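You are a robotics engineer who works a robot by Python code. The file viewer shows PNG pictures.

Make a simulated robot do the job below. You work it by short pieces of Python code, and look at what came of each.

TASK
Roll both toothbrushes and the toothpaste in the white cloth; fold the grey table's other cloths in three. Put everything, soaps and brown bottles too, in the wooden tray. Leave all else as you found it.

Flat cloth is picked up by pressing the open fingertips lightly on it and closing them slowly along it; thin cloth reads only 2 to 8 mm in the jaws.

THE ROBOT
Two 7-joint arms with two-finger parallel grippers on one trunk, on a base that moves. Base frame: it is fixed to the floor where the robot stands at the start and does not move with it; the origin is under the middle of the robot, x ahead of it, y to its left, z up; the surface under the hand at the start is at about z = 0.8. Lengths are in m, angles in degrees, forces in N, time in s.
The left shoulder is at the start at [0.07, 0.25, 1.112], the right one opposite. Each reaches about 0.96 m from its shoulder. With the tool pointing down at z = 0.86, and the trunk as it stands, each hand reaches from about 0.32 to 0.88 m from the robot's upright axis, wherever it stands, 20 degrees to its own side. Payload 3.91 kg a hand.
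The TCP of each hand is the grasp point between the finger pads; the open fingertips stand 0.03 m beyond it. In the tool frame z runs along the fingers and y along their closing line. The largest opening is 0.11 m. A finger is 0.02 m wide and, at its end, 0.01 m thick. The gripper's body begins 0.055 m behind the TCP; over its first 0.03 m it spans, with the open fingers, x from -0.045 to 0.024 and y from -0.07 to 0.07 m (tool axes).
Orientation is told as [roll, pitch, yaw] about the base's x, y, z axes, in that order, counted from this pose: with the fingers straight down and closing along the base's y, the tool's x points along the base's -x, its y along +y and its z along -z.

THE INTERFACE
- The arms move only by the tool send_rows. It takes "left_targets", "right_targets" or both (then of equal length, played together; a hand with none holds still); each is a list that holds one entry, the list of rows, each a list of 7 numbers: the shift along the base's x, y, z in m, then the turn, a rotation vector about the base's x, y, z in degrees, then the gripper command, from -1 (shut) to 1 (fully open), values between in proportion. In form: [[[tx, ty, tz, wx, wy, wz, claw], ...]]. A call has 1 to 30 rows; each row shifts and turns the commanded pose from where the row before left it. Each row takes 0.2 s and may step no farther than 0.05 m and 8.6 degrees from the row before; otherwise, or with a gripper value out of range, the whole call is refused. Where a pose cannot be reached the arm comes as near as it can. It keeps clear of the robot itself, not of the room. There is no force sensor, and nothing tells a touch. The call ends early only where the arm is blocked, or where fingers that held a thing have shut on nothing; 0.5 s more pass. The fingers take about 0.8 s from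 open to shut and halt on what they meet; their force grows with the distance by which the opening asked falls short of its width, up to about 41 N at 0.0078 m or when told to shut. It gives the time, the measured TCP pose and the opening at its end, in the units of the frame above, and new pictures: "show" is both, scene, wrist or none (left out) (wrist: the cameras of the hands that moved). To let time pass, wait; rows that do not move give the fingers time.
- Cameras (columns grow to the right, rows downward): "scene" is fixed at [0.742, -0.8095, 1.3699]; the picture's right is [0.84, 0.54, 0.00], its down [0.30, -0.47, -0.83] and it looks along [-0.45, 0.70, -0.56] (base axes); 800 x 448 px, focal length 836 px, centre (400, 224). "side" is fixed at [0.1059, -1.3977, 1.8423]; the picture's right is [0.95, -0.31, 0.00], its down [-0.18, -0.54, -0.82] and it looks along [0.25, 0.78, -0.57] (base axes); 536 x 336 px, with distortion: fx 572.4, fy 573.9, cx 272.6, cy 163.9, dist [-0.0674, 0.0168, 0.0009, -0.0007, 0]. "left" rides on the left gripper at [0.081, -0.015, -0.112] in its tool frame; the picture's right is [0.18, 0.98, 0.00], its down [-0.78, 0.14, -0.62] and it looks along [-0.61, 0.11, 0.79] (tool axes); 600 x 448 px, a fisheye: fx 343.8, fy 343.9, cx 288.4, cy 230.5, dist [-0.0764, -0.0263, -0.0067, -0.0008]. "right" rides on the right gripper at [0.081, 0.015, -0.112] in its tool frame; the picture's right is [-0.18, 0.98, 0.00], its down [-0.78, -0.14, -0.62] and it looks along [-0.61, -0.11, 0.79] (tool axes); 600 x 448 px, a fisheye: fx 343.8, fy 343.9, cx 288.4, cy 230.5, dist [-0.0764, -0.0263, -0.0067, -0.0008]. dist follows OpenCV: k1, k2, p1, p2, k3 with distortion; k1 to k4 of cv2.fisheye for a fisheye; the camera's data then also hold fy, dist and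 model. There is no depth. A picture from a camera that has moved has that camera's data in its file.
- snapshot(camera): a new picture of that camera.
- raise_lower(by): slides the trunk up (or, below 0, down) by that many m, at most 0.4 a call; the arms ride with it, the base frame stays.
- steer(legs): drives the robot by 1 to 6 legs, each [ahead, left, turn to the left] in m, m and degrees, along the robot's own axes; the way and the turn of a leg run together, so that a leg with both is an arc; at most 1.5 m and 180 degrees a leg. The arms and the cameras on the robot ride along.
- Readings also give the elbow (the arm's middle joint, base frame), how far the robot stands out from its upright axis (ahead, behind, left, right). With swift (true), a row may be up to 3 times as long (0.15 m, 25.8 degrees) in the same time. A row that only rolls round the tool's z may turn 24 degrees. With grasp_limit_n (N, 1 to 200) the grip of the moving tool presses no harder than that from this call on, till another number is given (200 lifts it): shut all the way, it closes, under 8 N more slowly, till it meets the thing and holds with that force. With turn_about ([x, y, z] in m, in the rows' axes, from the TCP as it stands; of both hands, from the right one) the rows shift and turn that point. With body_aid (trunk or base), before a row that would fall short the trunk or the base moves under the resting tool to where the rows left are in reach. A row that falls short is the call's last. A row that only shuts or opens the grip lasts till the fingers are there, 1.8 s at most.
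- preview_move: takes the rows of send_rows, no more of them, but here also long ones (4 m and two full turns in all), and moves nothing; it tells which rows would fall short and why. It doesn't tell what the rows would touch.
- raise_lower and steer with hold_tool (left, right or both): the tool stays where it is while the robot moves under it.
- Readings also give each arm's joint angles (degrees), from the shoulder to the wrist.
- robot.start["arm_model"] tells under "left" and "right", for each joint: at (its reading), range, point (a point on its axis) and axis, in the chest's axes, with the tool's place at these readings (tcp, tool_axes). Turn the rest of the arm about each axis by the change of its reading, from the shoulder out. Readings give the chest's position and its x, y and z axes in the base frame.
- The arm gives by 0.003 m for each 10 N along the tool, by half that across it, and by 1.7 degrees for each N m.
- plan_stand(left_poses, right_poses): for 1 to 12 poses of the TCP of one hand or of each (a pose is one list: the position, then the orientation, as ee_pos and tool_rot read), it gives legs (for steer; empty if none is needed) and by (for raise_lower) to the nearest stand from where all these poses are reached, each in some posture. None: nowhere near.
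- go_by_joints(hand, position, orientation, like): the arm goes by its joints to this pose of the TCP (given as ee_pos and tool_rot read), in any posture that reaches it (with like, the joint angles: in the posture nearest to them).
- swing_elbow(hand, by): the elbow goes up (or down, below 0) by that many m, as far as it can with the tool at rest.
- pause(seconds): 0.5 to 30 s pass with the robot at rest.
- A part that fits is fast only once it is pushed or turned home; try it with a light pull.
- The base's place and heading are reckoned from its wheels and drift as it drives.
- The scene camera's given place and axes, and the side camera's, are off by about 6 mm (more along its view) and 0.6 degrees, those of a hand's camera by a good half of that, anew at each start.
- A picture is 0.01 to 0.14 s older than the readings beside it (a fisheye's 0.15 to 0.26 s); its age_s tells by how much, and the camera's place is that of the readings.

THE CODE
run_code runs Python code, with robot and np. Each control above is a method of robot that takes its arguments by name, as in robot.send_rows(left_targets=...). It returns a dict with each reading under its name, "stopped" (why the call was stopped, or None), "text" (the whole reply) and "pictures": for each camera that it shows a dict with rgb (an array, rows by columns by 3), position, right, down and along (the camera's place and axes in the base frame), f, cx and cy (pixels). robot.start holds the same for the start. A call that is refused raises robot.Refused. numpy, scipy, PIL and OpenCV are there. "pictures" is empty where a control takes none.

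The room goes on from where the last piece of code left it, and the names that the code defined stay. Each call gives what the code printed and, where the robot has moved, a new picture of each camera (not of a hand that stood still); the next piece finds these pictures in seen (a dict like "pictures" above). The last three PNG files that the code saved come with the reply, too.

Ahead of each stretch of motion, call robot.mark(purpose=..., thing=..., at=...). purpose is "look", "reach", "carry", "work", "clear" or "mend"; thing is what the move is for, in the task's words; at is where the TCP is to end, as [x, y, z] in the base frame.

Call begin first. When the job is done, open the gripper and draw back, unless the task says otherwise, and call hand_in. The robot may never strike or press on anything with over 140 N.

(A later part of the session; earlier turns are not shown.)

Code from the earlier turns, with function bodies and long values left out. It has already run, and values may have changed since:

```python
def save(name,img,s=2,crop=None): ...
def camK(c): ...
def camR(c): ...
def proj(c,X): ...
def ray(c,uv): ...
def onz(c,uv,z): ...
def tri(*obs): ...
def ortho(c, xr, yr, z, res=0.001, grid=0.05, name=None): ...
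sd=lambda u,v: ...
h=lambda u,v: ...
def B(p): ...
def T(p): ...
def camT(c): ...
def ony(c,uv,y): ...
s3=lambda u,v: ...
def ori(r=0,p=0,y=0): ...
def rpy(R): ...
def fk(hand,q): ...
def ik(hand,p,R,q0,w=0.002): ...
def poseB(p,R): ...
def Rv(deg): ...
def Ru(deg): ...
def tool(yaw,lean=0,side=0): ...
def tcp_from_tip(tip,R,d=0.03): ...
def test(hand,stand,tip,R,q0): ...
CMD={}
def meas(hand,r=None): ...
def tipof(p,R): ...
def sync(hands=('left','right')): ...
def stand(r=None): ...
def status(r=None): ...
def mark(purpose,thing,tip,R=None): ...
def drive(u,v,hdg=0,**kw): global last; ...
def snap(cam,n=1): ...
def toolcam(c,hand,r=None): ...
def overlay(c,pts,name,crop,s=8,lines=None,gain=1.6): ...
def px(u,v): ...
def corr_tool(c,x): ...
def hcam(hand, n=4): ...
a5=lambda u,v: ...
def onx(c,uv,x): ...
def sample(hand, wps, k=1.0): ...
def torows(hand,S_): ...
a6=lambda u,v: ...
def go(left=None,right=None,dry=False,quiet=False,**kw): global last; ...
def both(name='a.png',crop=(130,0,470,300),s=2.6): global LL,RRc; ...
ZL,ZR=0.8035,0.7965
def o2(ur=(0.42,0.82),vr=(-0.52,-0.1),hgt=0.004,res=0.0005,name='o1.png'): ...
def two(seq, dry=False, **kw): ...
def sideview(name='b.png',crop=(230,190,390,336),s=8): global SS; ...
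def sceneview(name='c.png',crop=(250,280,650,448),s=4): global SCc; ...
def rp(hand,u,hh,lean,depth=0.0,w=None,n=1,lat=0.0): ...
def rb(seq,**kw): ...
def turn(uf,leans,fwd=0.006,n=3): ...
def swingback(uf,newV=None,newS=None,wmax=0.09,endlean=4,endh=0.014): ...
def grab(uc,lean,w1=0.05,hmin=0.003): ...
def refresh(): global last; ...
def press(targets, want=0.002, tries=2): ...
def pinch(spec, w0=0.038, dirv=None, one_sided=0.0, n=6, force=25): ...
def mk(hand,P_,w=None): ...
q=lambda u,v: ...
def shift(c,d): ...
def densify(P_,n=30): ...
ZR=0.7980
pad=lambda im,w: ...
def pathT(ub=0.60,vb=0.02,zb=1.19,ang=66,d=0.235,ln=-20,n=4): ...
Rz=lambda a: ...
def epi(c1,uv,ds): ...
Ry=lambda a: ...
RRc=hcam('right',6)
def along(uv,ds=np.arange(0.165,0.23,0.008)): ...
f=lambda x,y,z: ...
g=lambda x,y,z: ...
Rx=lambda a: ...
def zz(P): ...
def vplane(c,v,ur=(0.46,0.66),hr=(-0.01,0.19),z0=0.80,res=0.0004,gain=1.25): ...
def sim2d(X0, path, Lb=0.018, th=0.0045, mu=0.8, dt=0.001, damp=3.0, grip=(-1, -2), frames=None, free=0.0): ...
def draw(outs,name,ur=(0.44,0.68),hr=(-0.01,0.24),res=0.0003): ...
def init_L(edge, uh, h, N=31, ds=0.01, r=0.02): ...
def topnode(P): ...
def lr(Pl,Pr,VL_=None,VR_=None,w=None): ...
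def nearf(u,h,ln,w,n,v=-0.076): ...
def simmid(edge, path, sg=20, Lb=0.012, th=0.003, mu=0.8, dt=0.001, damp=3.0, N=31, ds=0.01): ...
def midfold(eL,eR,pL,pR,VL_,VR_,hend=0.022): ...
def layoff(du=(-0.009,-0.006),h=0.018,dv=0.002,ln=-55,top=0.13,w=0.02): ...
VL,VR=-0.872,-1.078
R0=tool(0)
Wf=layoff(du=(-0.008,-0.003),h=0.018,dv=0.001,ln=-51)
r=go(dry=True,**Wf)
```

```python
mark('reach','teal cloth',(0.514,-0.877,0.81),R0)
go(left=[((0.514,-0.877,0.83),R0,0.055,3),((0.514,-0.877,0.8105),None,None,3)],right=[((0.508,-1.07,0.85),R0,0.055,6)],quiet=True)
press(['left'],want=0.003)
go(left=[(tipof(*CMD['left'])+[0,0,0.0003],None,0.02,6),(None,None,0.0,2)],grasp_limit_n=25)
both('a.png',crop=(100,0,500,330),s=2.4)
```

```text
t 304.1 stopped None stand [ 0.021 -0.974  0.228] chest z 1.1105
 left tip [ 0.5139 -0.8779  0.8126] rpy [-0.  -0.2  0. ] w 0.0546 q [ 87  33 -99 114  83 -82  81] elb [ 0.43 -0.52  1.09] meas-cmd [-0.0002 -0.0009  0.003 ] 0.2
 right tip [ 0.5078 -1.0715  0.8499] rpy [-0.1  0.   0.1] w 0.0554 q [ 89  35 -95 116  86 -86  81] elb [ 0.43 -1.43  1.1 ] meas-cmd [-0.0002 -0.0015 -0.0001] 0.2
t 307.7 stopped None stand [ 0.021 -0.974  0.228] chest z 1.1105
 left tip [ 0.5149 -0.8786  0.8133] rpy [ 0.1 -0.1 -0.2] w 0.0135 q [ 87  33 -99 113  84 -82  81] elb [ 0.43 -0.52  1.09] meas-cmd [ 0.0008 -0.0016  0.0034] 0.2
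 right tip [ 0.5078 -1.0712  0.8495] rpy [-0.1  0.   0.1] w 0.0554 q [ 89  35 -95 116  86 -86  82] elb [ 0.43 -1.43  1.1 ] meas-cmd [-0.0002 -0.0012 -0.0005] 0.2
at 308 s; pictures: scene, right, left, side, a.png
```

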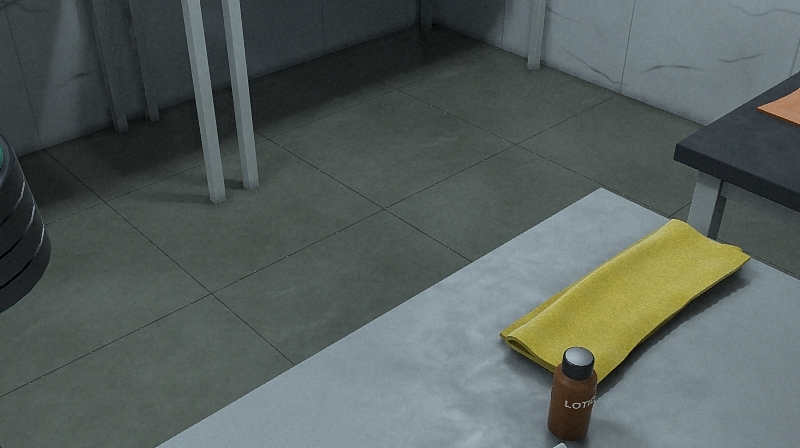

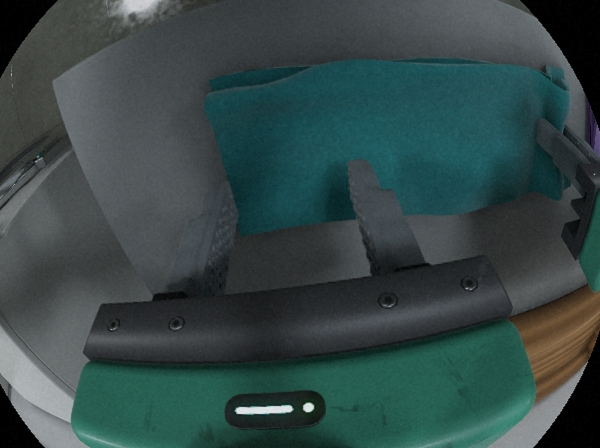

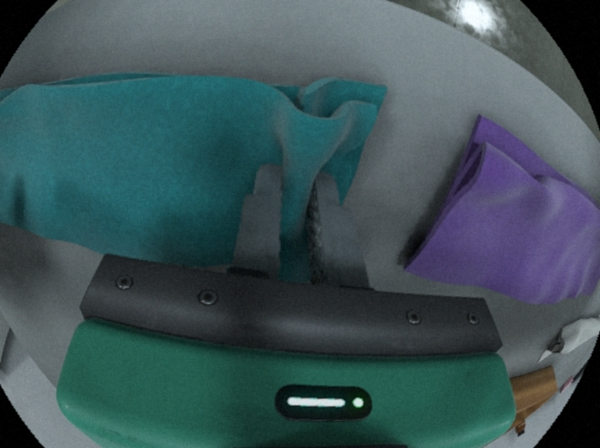

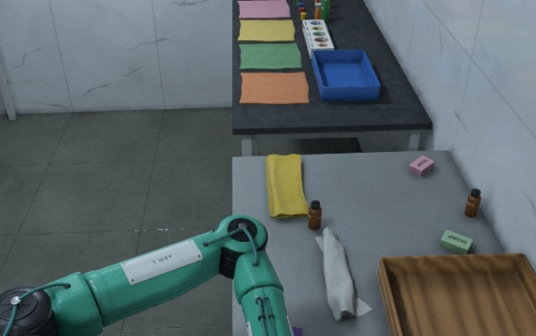

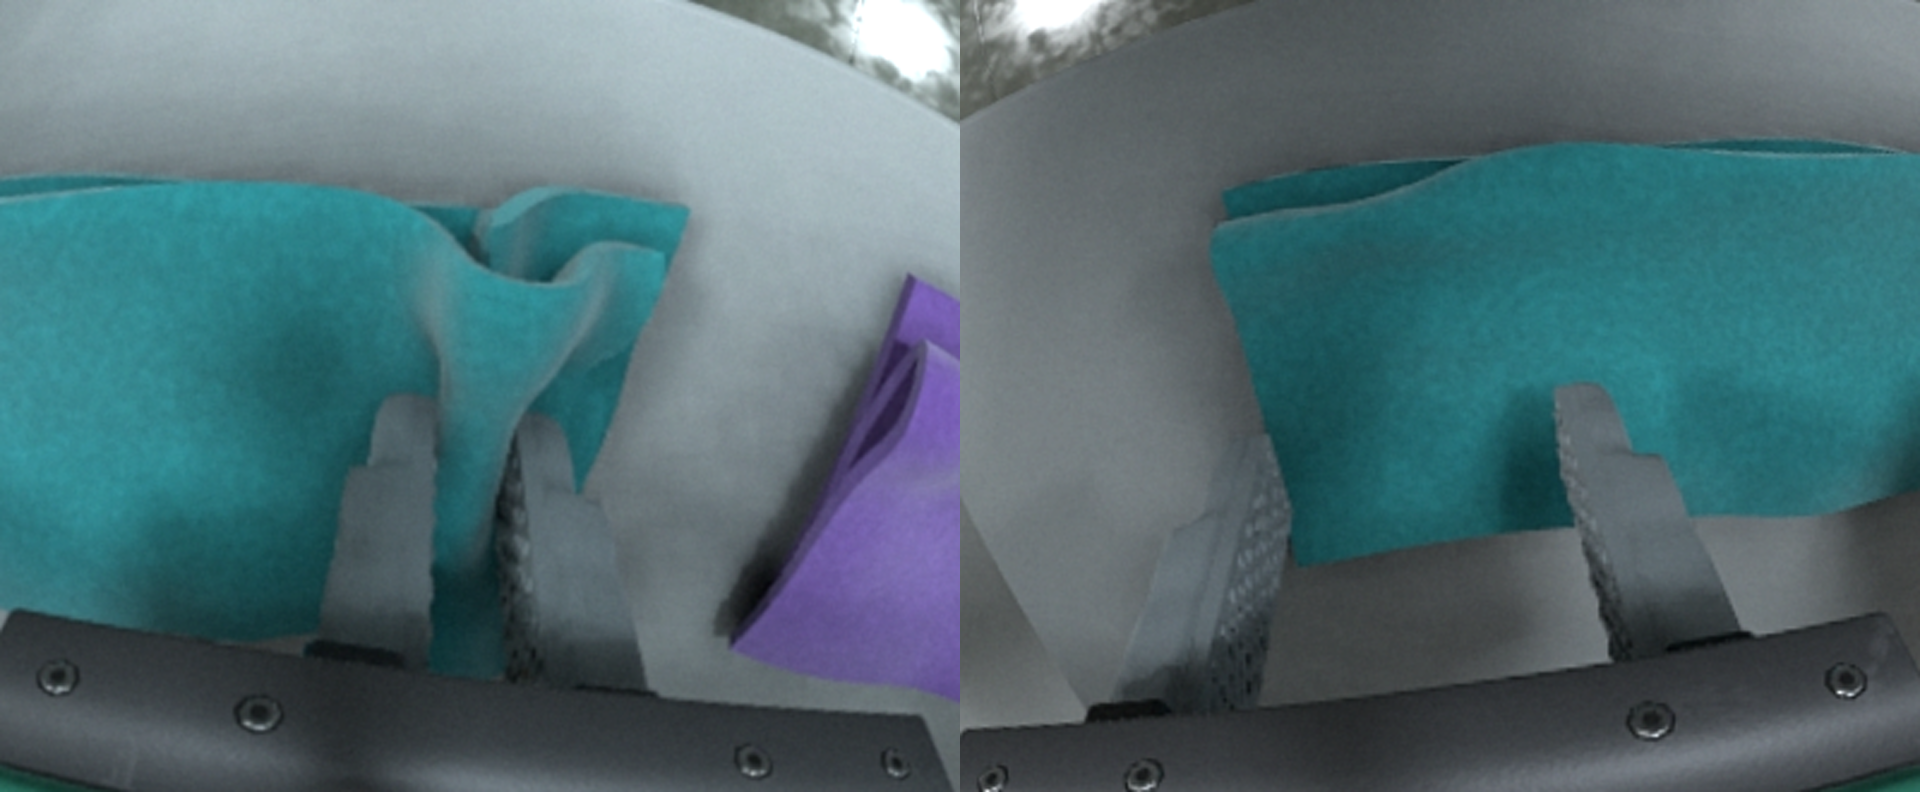

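```python
p1=onz(RRc,(100+(1213-960)/2.4,240/2.4),ZR+0.014);p2=onz(RRc,(100+(1298-960)/2.4,565/2.4),ZR+0.014);p3=onz(RRc,(100+(1225-960)/2.4,190/2.4),ZR+0.003);print(p1,p2,p3)
ve=(p1[1]+p2[1])/2;uc=(p3[0]+p2[0])/2;vr=ve+0.043;print(uc,vr)
tl=tipof(*CMD['left'])
mark('reach','teal cloth',(uc,vr,0.805),R0)
go(right=[((uc,vr,0.822),None,None,2),((uc,vr,0.805),None,None,3)],left=[(tl+[0,-0.002,0.008],None,None,3)],quiet=True)
press(['right'],want=0.003)
tl=tipof(*CMD['left'])
go(right=[(tipof(*CMD['right'])+[0,0,0.0003],None,0.02,6),(None,None,0.0,2)],left=[(tl+[0,-0.019,0],None,None,6),(tl+[0,-0.021,0],None,None,1)],grasp_limit_n=25)
both('a.png',crop=(100,0,500,330),s=2.4)
```

```text
[ 0.46561809 -1.11003858  0.812     ] [ 0.55988392 -1.11363469  0.812     ] [ 0.45629666 -1.10729025  0.801     ]
0.508090292246049 -1.068836635573278
t 309.0 stopped None stand [ 0.021 -0.974  0.228] chest z 1.1106
 left tip [ 0.5135 -0.8796  0.8179] rpy [ 0.1  0.  -0.2] w 0.0133 q [ 88  33 -98 114  84 -82  81] elb [ 0.43 -0.52  1.09] meas-cmd [-0.0005 -0.0007  0.    ] 0.2
 right tip [ 0.5082 -1.0701  0.8075] rpy [0.  0.  0.1] w 0.0551 q [ 85  34 -97 115  82 -83  81] elb [ 0.43 -1.43  1.08] meas-cmd [ 0.0001 -0.0013  0.0025] 0.1
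t 311.0 stopped None stand [ 0.021 -0.974  0.228] chest z 1.111
 left tip [ 0.5136 -0.9008  0.818 ] rpy [ 0.1  0.  -0.2] w 0.0133 q [ 88  30 -98 112  84 -82  83] elb [ 0.45 -0.54  1.09] meas-cmd [-0.0004 -0.0008  0.0001] 0.2
 right tip [ 0.5086 -1.0704  0.8072] rpy [-0.1 -0.3  0.1] w 0.0135 q [ 85  34 -97 115  81 -83  82] elb [ 0.43 -1.43  1.08] meas-cmd [ 0.0004 -0.0015  0.0019] 0.3
at 311 s; pictures: scene, right, left, side, a.png
```

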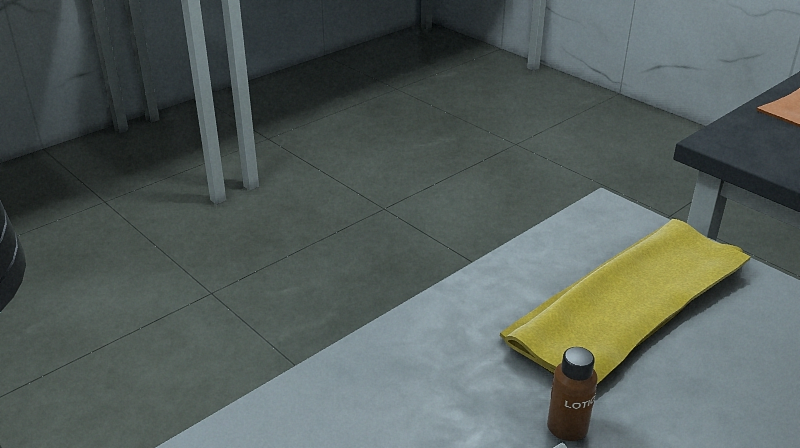

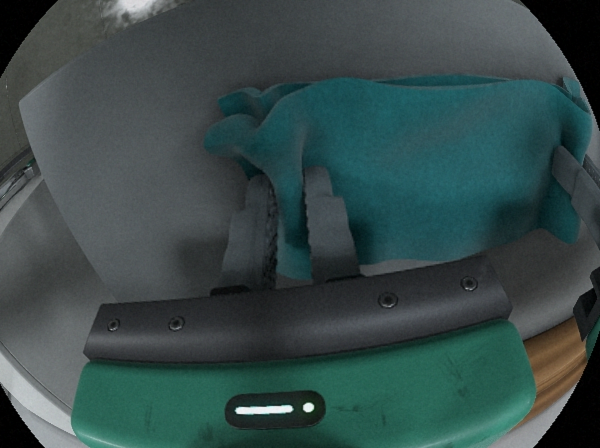

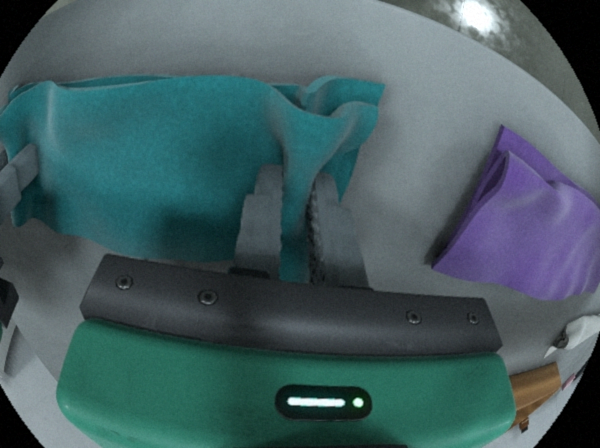

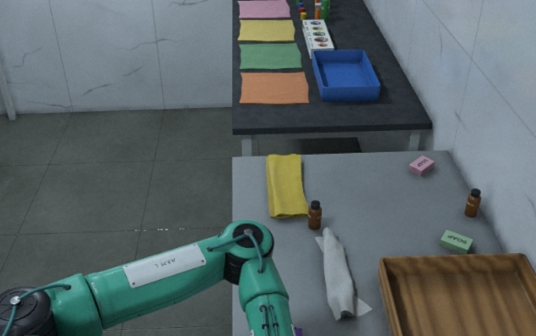

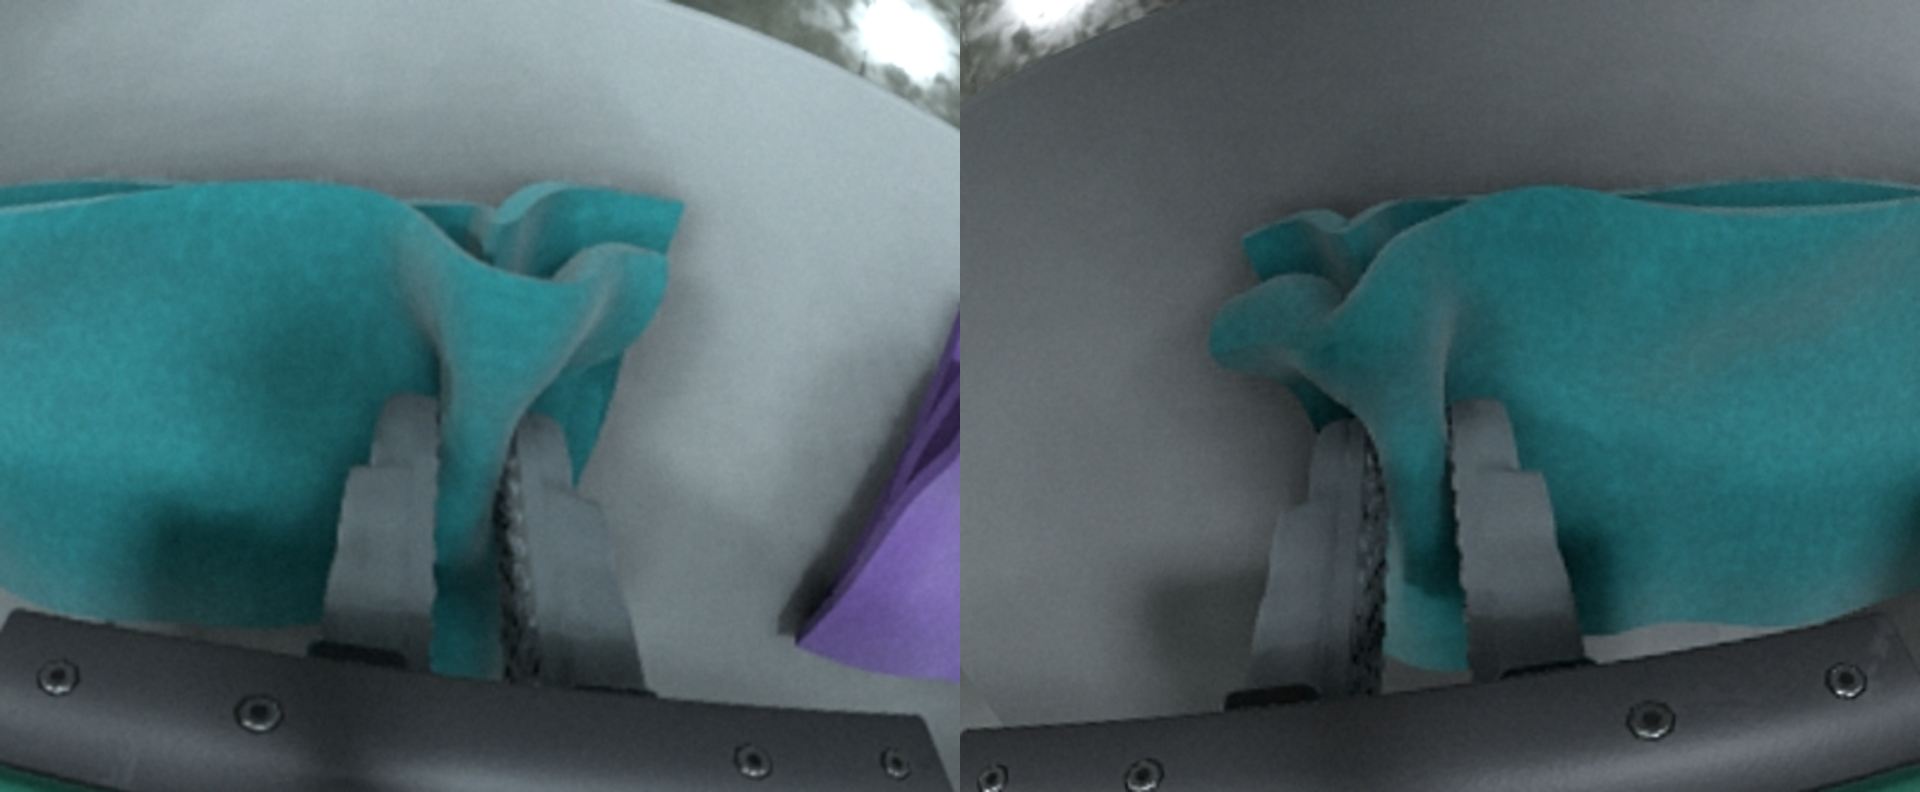

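```python
tl=tipof(*CMD['left']);tr=tipof(*CMD['right'])
mark('carry','teal cloth',(0.585,-0.90,0.945),R0)
go(left=[((0.516,-0.8995,0.845),None,None,3),((0.54,-0.8995,0.915),None,None,3),((0.585,-0.8995,0.95),None,None,4)],
   right=[((0.510,-1.0685,0.839),None,None,3),((0.534,-1.0685,0.909),None,None,3),((0.579,-1.0685,0.944),None,None,4)])
both('a.png',crop=(0,0,600,330),s=1.6)
```

```text
t 313.5 stopped None stand [ 0.021 -0.974  0.228] chest z 1.1114
 left tip [ 0.5849 -0.8999  0.9494] rpy [ 0.1  0.  -0.3] w 0.0133 q [ 97  27 -90 100  97 -92  72] elb [ 0.45 -0.55  1.16] meas-cmd [-0.0001 -0.0004 -0.0006] 0.3
 right tip [ 0.5795 -1.07    0.9439] rpy [-0.2 -0.2 -0.2] w 0.0130 q [ 96  32 -89 103  95 -93  72] elb [ 0.44 -1.41  1.15] meas-cmd [ 0.0004 -0.0014 -0.0001] 0.3
at 314 s; pictures: scene, right, left, side, a.png
```

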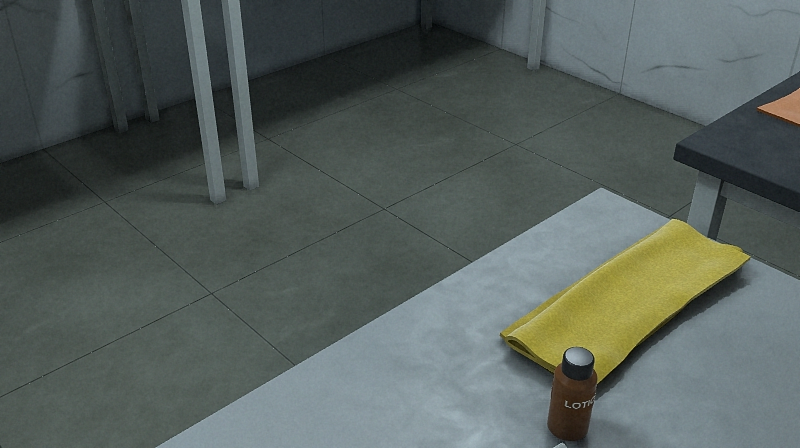

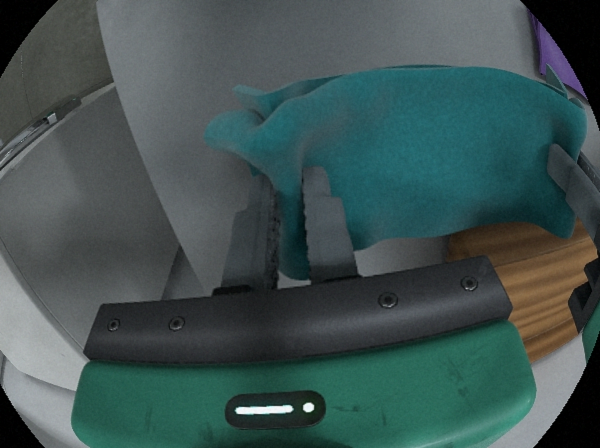

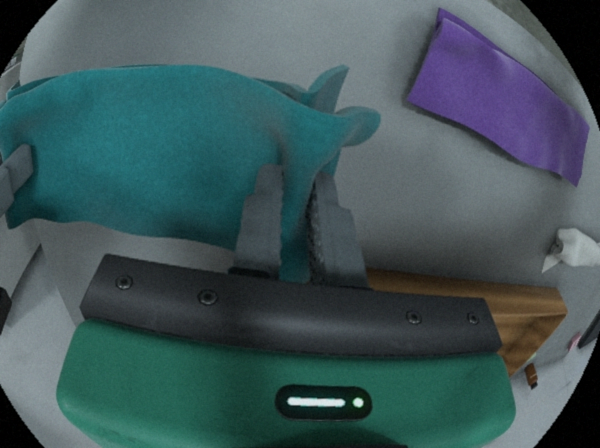

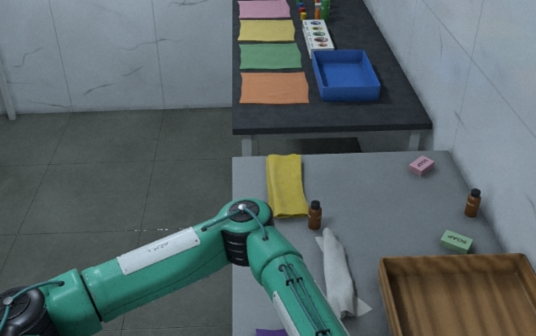

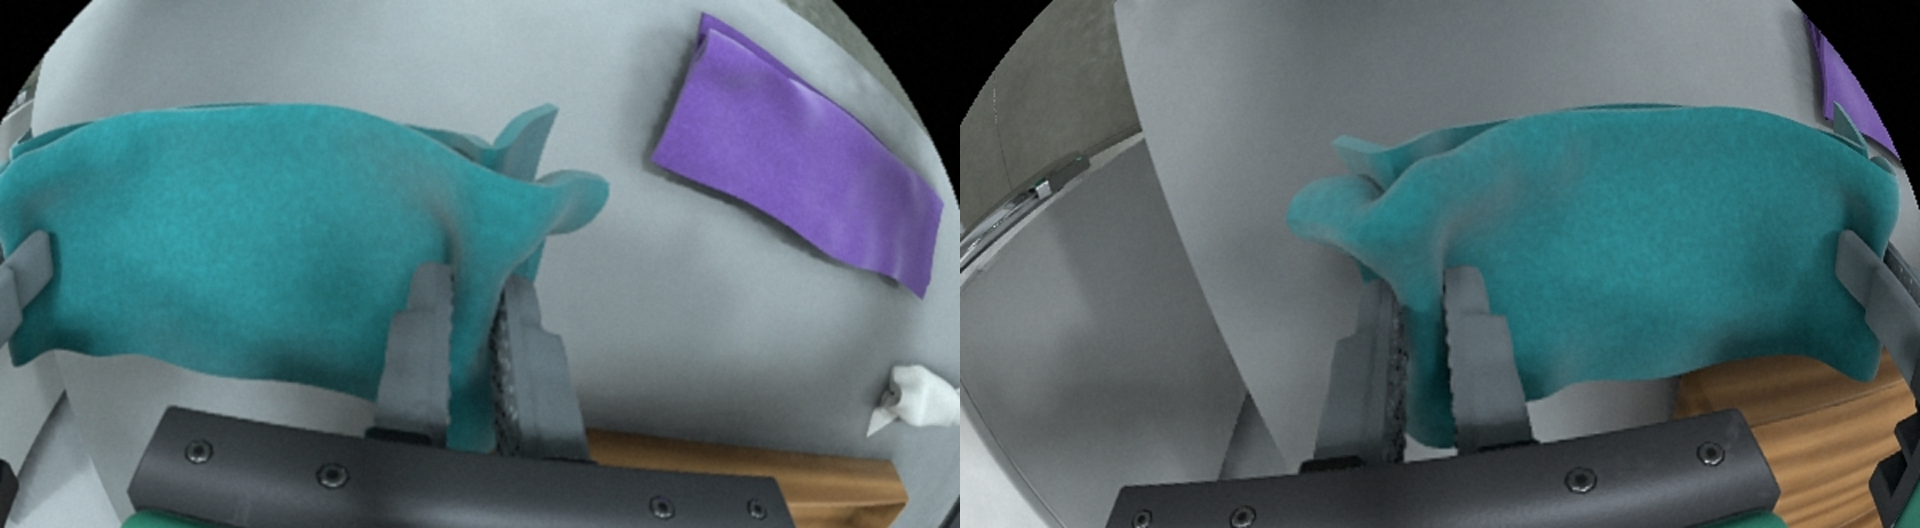

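```python
mark('carry','teal cloth',(0.81,-0.65,0.95),R0)
drive(0.25,-0.722)
both('a.png',crop=(0,0,600,448),s=1.6)
o2((0.70,1.18),(-0.96,-0.28),hgt=0.008,res=0.0007,name='o1.png')
sideview('b.png',crop=(370,230,536,336),s=7)
```

```text
t 316.2 stopped None stand [ 0.255 -0.725  0.028] chest z 1.1113
 left tip [ 0.8213 -0.6555  0.9486] rpy [ 0.   0.1 -0.5] w 0.0133 q [ 97  27 -90 100  97 -92  72] elb [ 0.69 -0.31  1.16] meas-cmd [0. 0. 0.] 0.0
 right tip [ 0.8145 -0.8261  0.9431] rpy [-0.2 -0.1 -0.3] w 0.0130 q [ 95  32 -89 103  95 -93  72] elb [ 0.67 -1.17  1.14] meas-cmd [0. 0. 0.] 0.0
at 316 s; pictures: scene, right, left, side, a.png, o1.png, b.png
```

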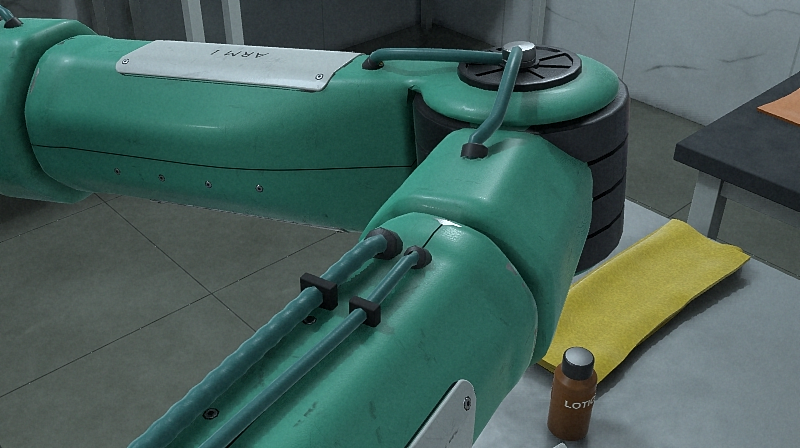

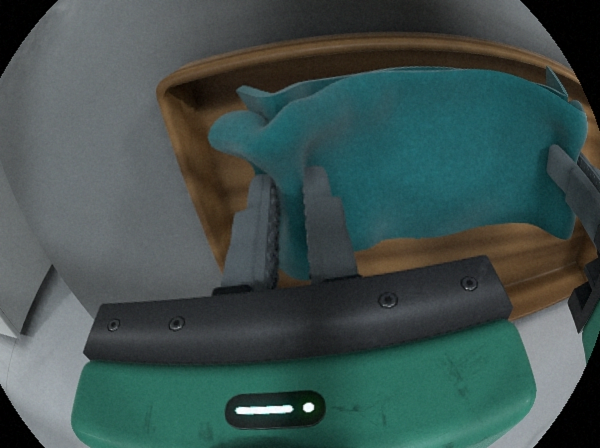

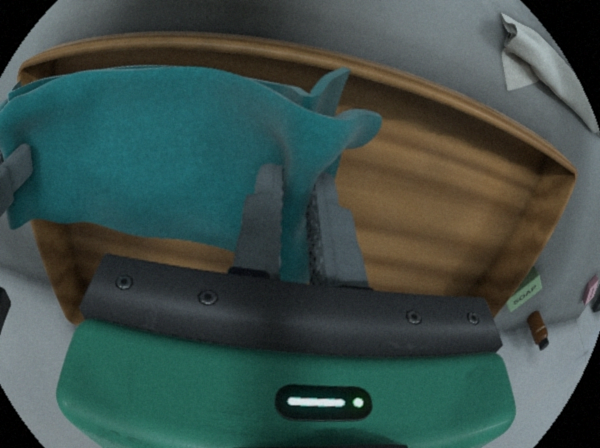

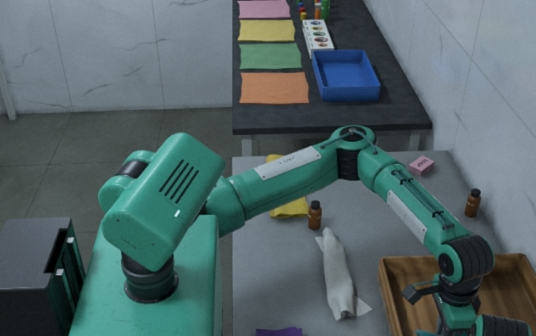

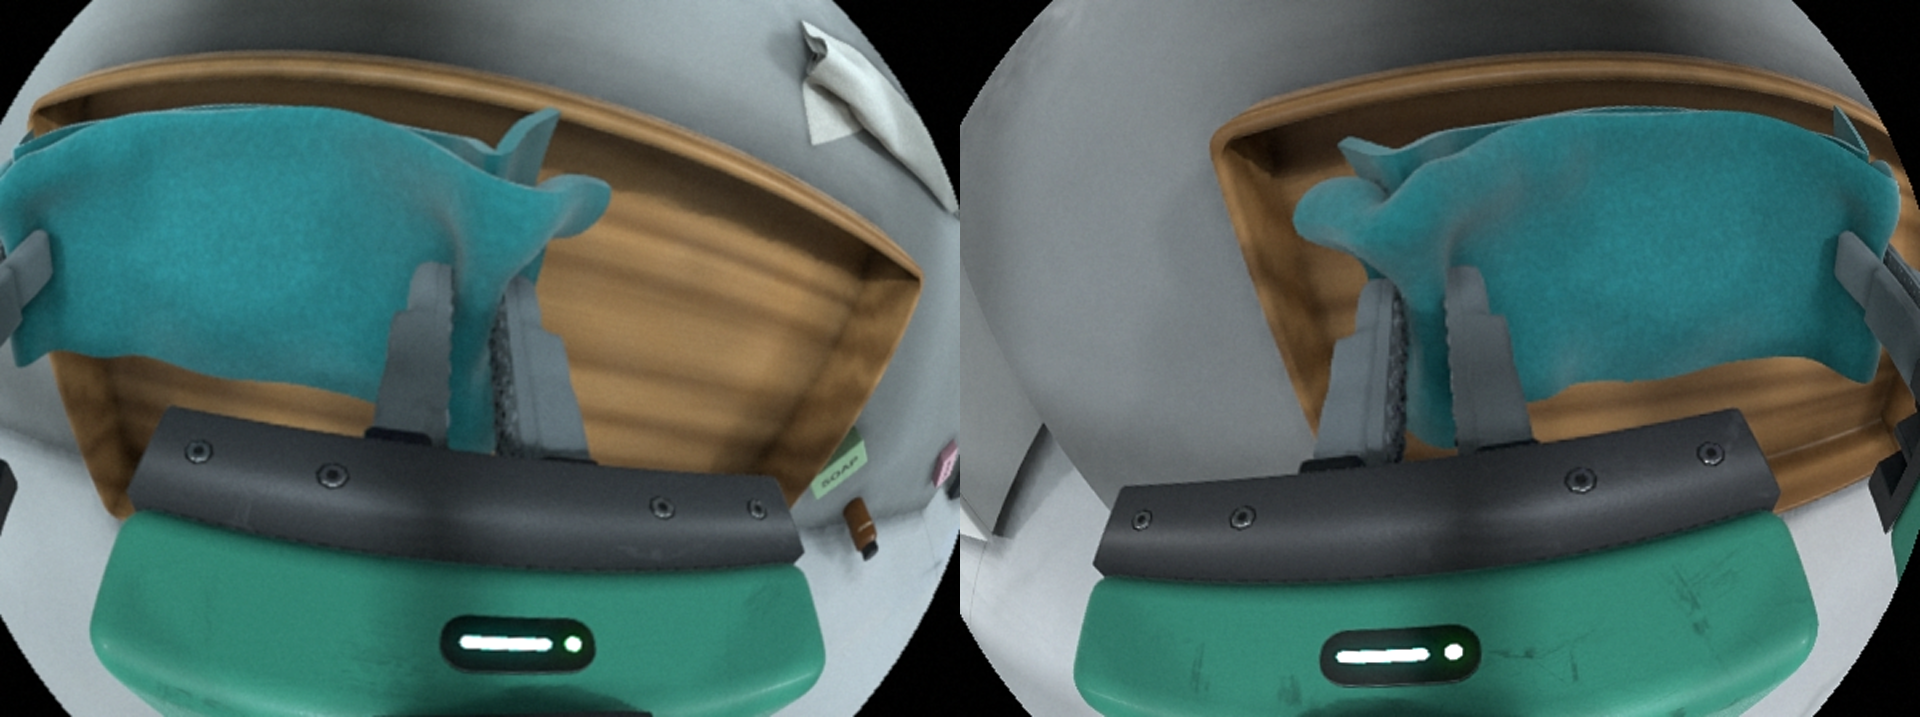

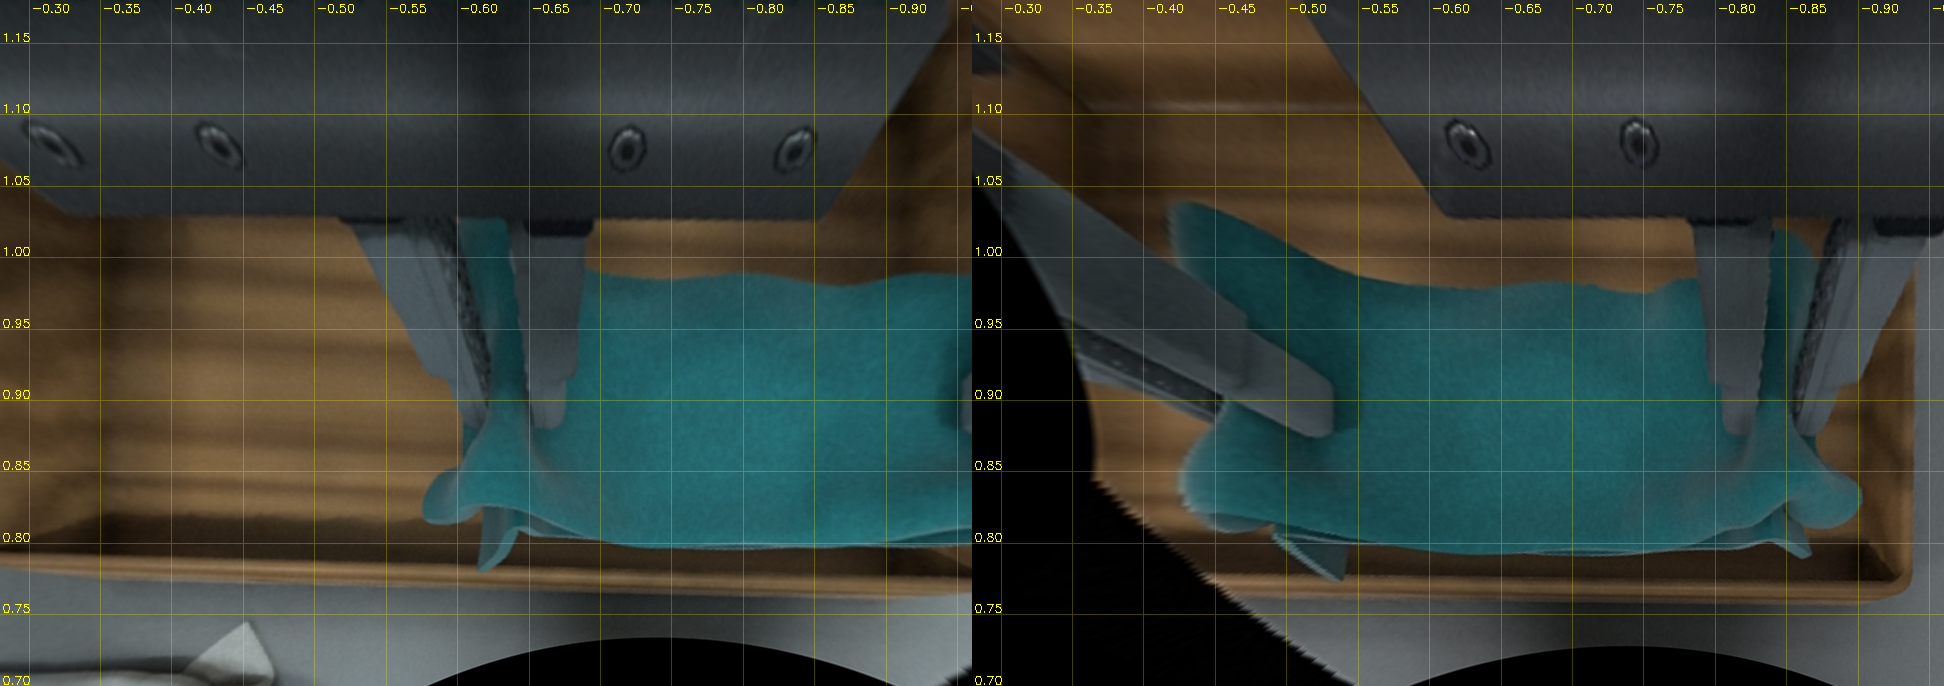

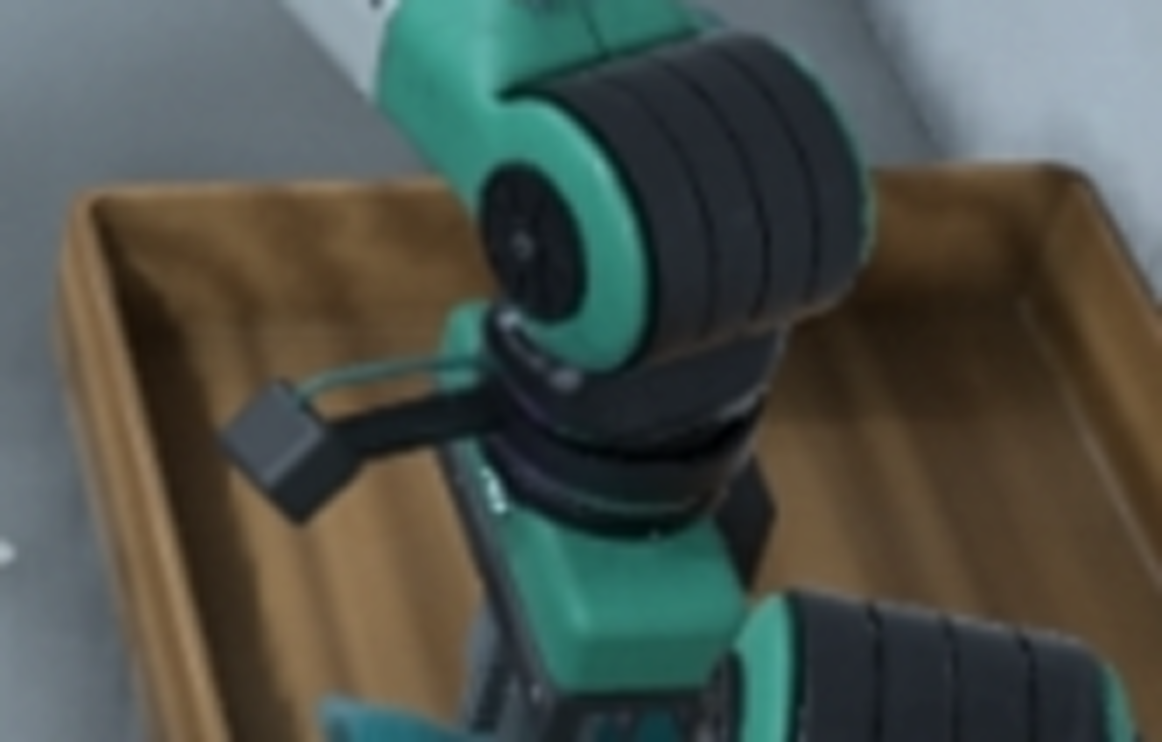

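```python
RF=tool(0,-8)
L=[((0.92,-0.651,0.945),tool(0,-3),None,4),((1.02,-0.649,0.91),RF,None,4),((1.04,-0.649,0.865),RF,None,4)]
Rr=[((0.913,-0.821,0.939),tool(0,-3),None,4),((1.011,-0.8185,0.904),RF,None,4),((1.029,-0.8185,0.859),RF,None,4)]
r=go(left=L+[((1.055,-0.63,0.82),RF,None,3)],right=Rr+[((1.045,-0.84,0.815),RF,None,3)],dry=True)
if 'every row' in r['text']:
    mark('carry','teal cloth',(1.048,-0.649,0.822),RF)
    go(left=L,right=Rr)
    both('a.png',crop=(0,0,600,400),s=1.6)
    o2((0.90,1.20),(-0.96,-0.50),hgt=0.008,res=0.0005,name='o1.png')
```

```text
15 rows: every row is in reach
t 319.7 stopped None stand [ 0.255 -0.725  0.028] chest z 1.111
 left tip [ 1.0388 -0.6494  0.8657] rpy [ 0.1 -8.2 -0.2] w 0.0130 q [ 90  12 -93  56  86 -81  44] elb [ 0.72 -0.41  1.11] meas-cmd [-0.0013 -0.0004  0.0007] 0.3
 right tip [ 1.0289 -0.8191  0.8591] rpy [ 0.  -7.9 -0.1] w 0.0130 q [ 88  16 -92  60  84 -81  45] elb [ 0.71 -1.06  1.1 ] meas-cmd [-0.0001 -0.0006  0.0001] 0.1
at 320 s; pictures: scene, right, left, side, a.png, o1.png
```

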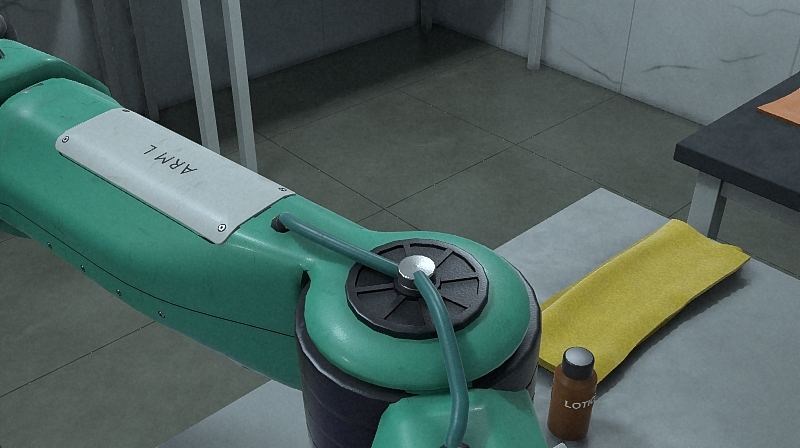

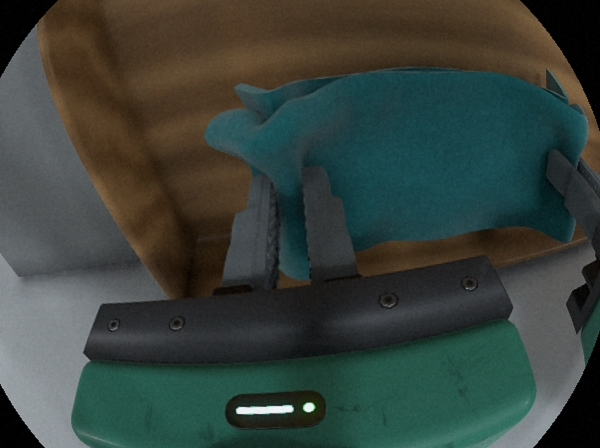

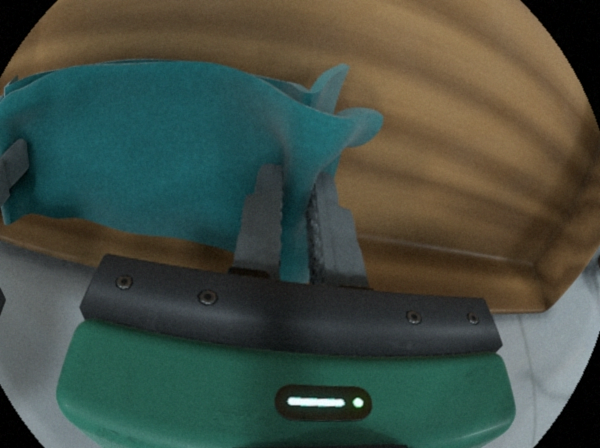

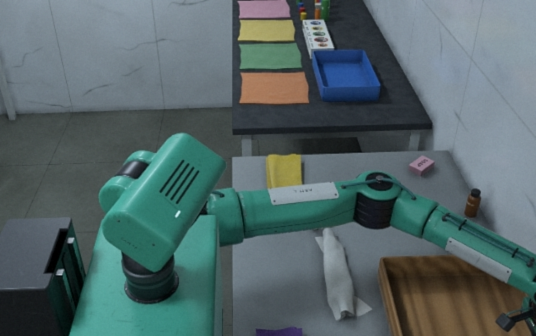

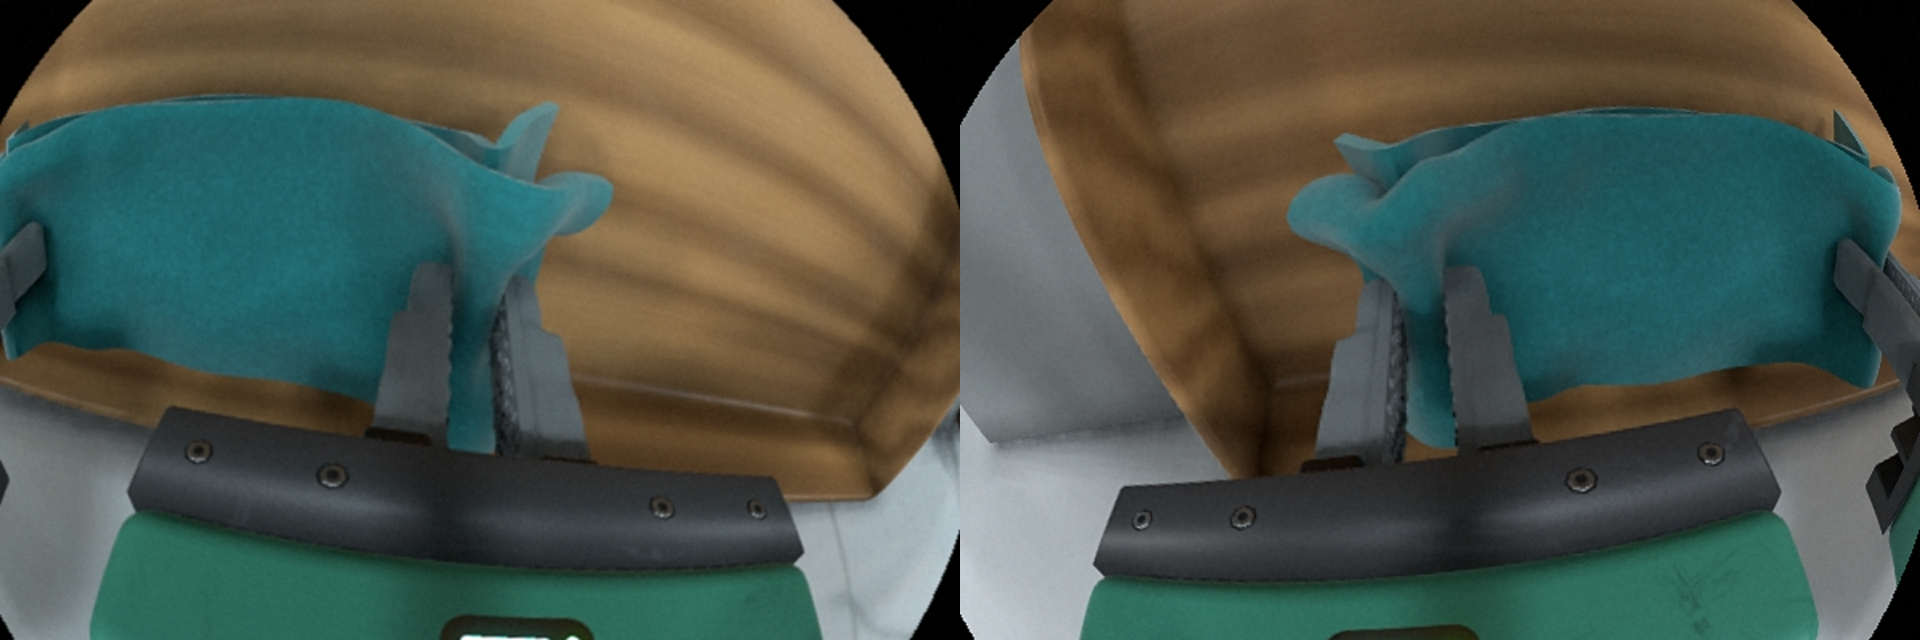

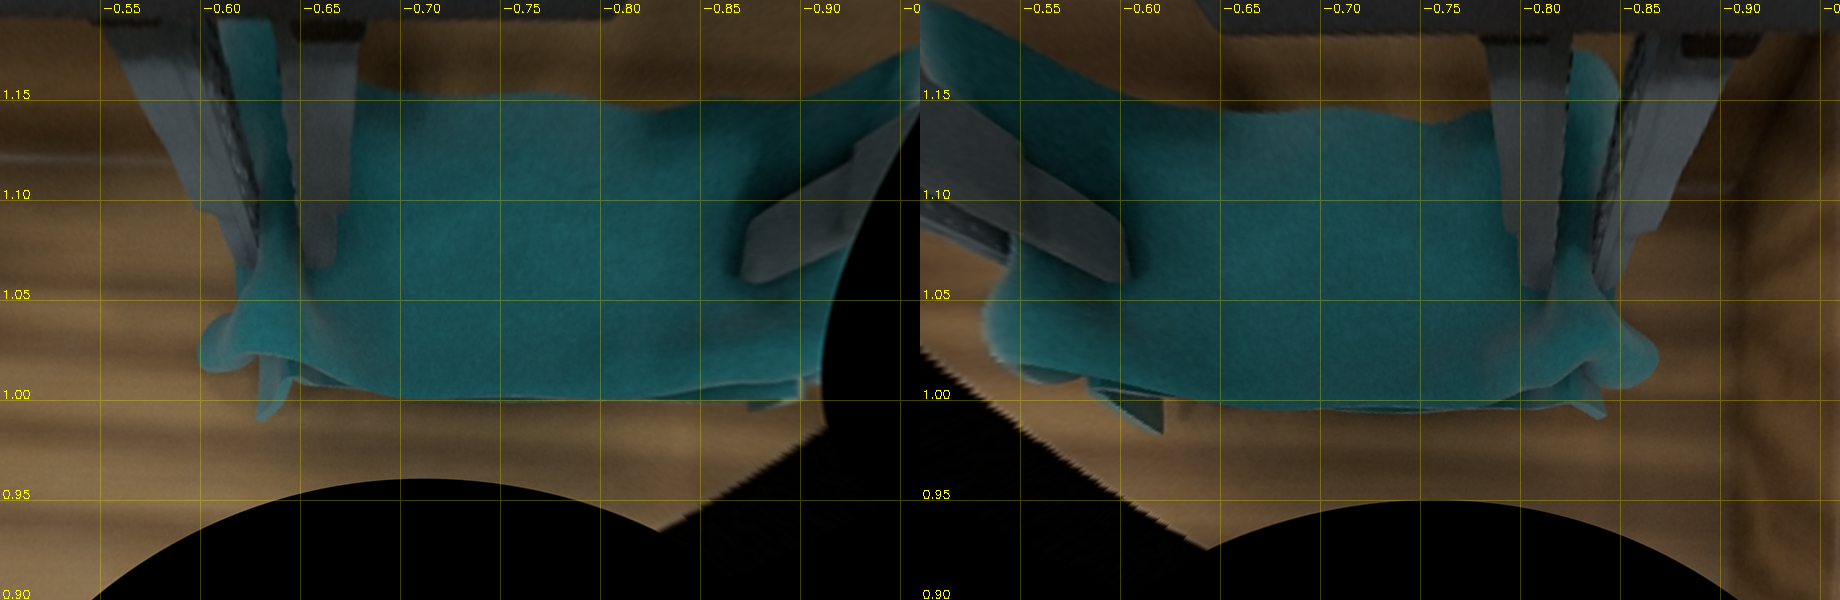

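```python
RF2=tool(0,-5)
L=[((1.043,-0.652,0.845),RF2,None,2),((1.052,-0.652,0.830),None,None,2),((1.056,-0.652,0.822),None,None,2)]
Rr=[((1.031,-0.8215,0.839),RF2,None,2),((1.040,-0.8215,0.824),None,None,2),((1.044,-0.8215,0.816),None,None,2)]
r=go(left=L,right=Rr,dry=True)
if 'every row' in r['text']:
    go(left=L,right=Rr)
    press(['left','right'],want=0.002,tries=3)
    both('a.png',crop=(0,0,600,400),s=1.6)
```

```text
6 rows: every row is in reach
t 321.3 stopped None stand [ 0.255 -0.725  0.028] chest z 1.1105
 left tip [ 1.0558 -0.6531  0.825 ] rpy [ 0.1 -5.3  0. ] w 0.0130 q [ 87   7 -94  43  88 -80  37] elb [ 0.72 -0.45  1.08] meas-cmd [-0.0004 -0.0011  0.003 ] 0.3
 right tip [ 1.0436 -0.8218  0.8168] rpy [-0.1 -5.1  0.1] w 0.0127 q [ 85  12 -92  50  84 -81  39] elb [ 0.72 -1.04  1.07] meas-cmd [-0.0005 -0.0003  0.0008] 0.2
t 322.5 stopped None stand [ 0.255 -0.725  0.028] chest z 1.1104
 left tip [ 1.0556 -0.6531  0.8251] rpy [ 0.1 -5.4  0. ] w 0.0130 q [ 87   7 -94  43  88 -80  37] elb [ 0.72 -0.45  1.08] meas-cmd [-0.0006 -0.0012  0.0031] 0.4
 right tip [ 1.0433 -0.822   0.8127] rpy [-0.1 -5.2  0. ] w 0.0127 q [ 85  12 -92  50  84 -80  39] elb [ 0.72 -1.04  1.07] meas-cmd [-0.0008 -0.0005  0.0014] 0.2
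at 322 s; pictures: scene, right, left, side, a.png
```

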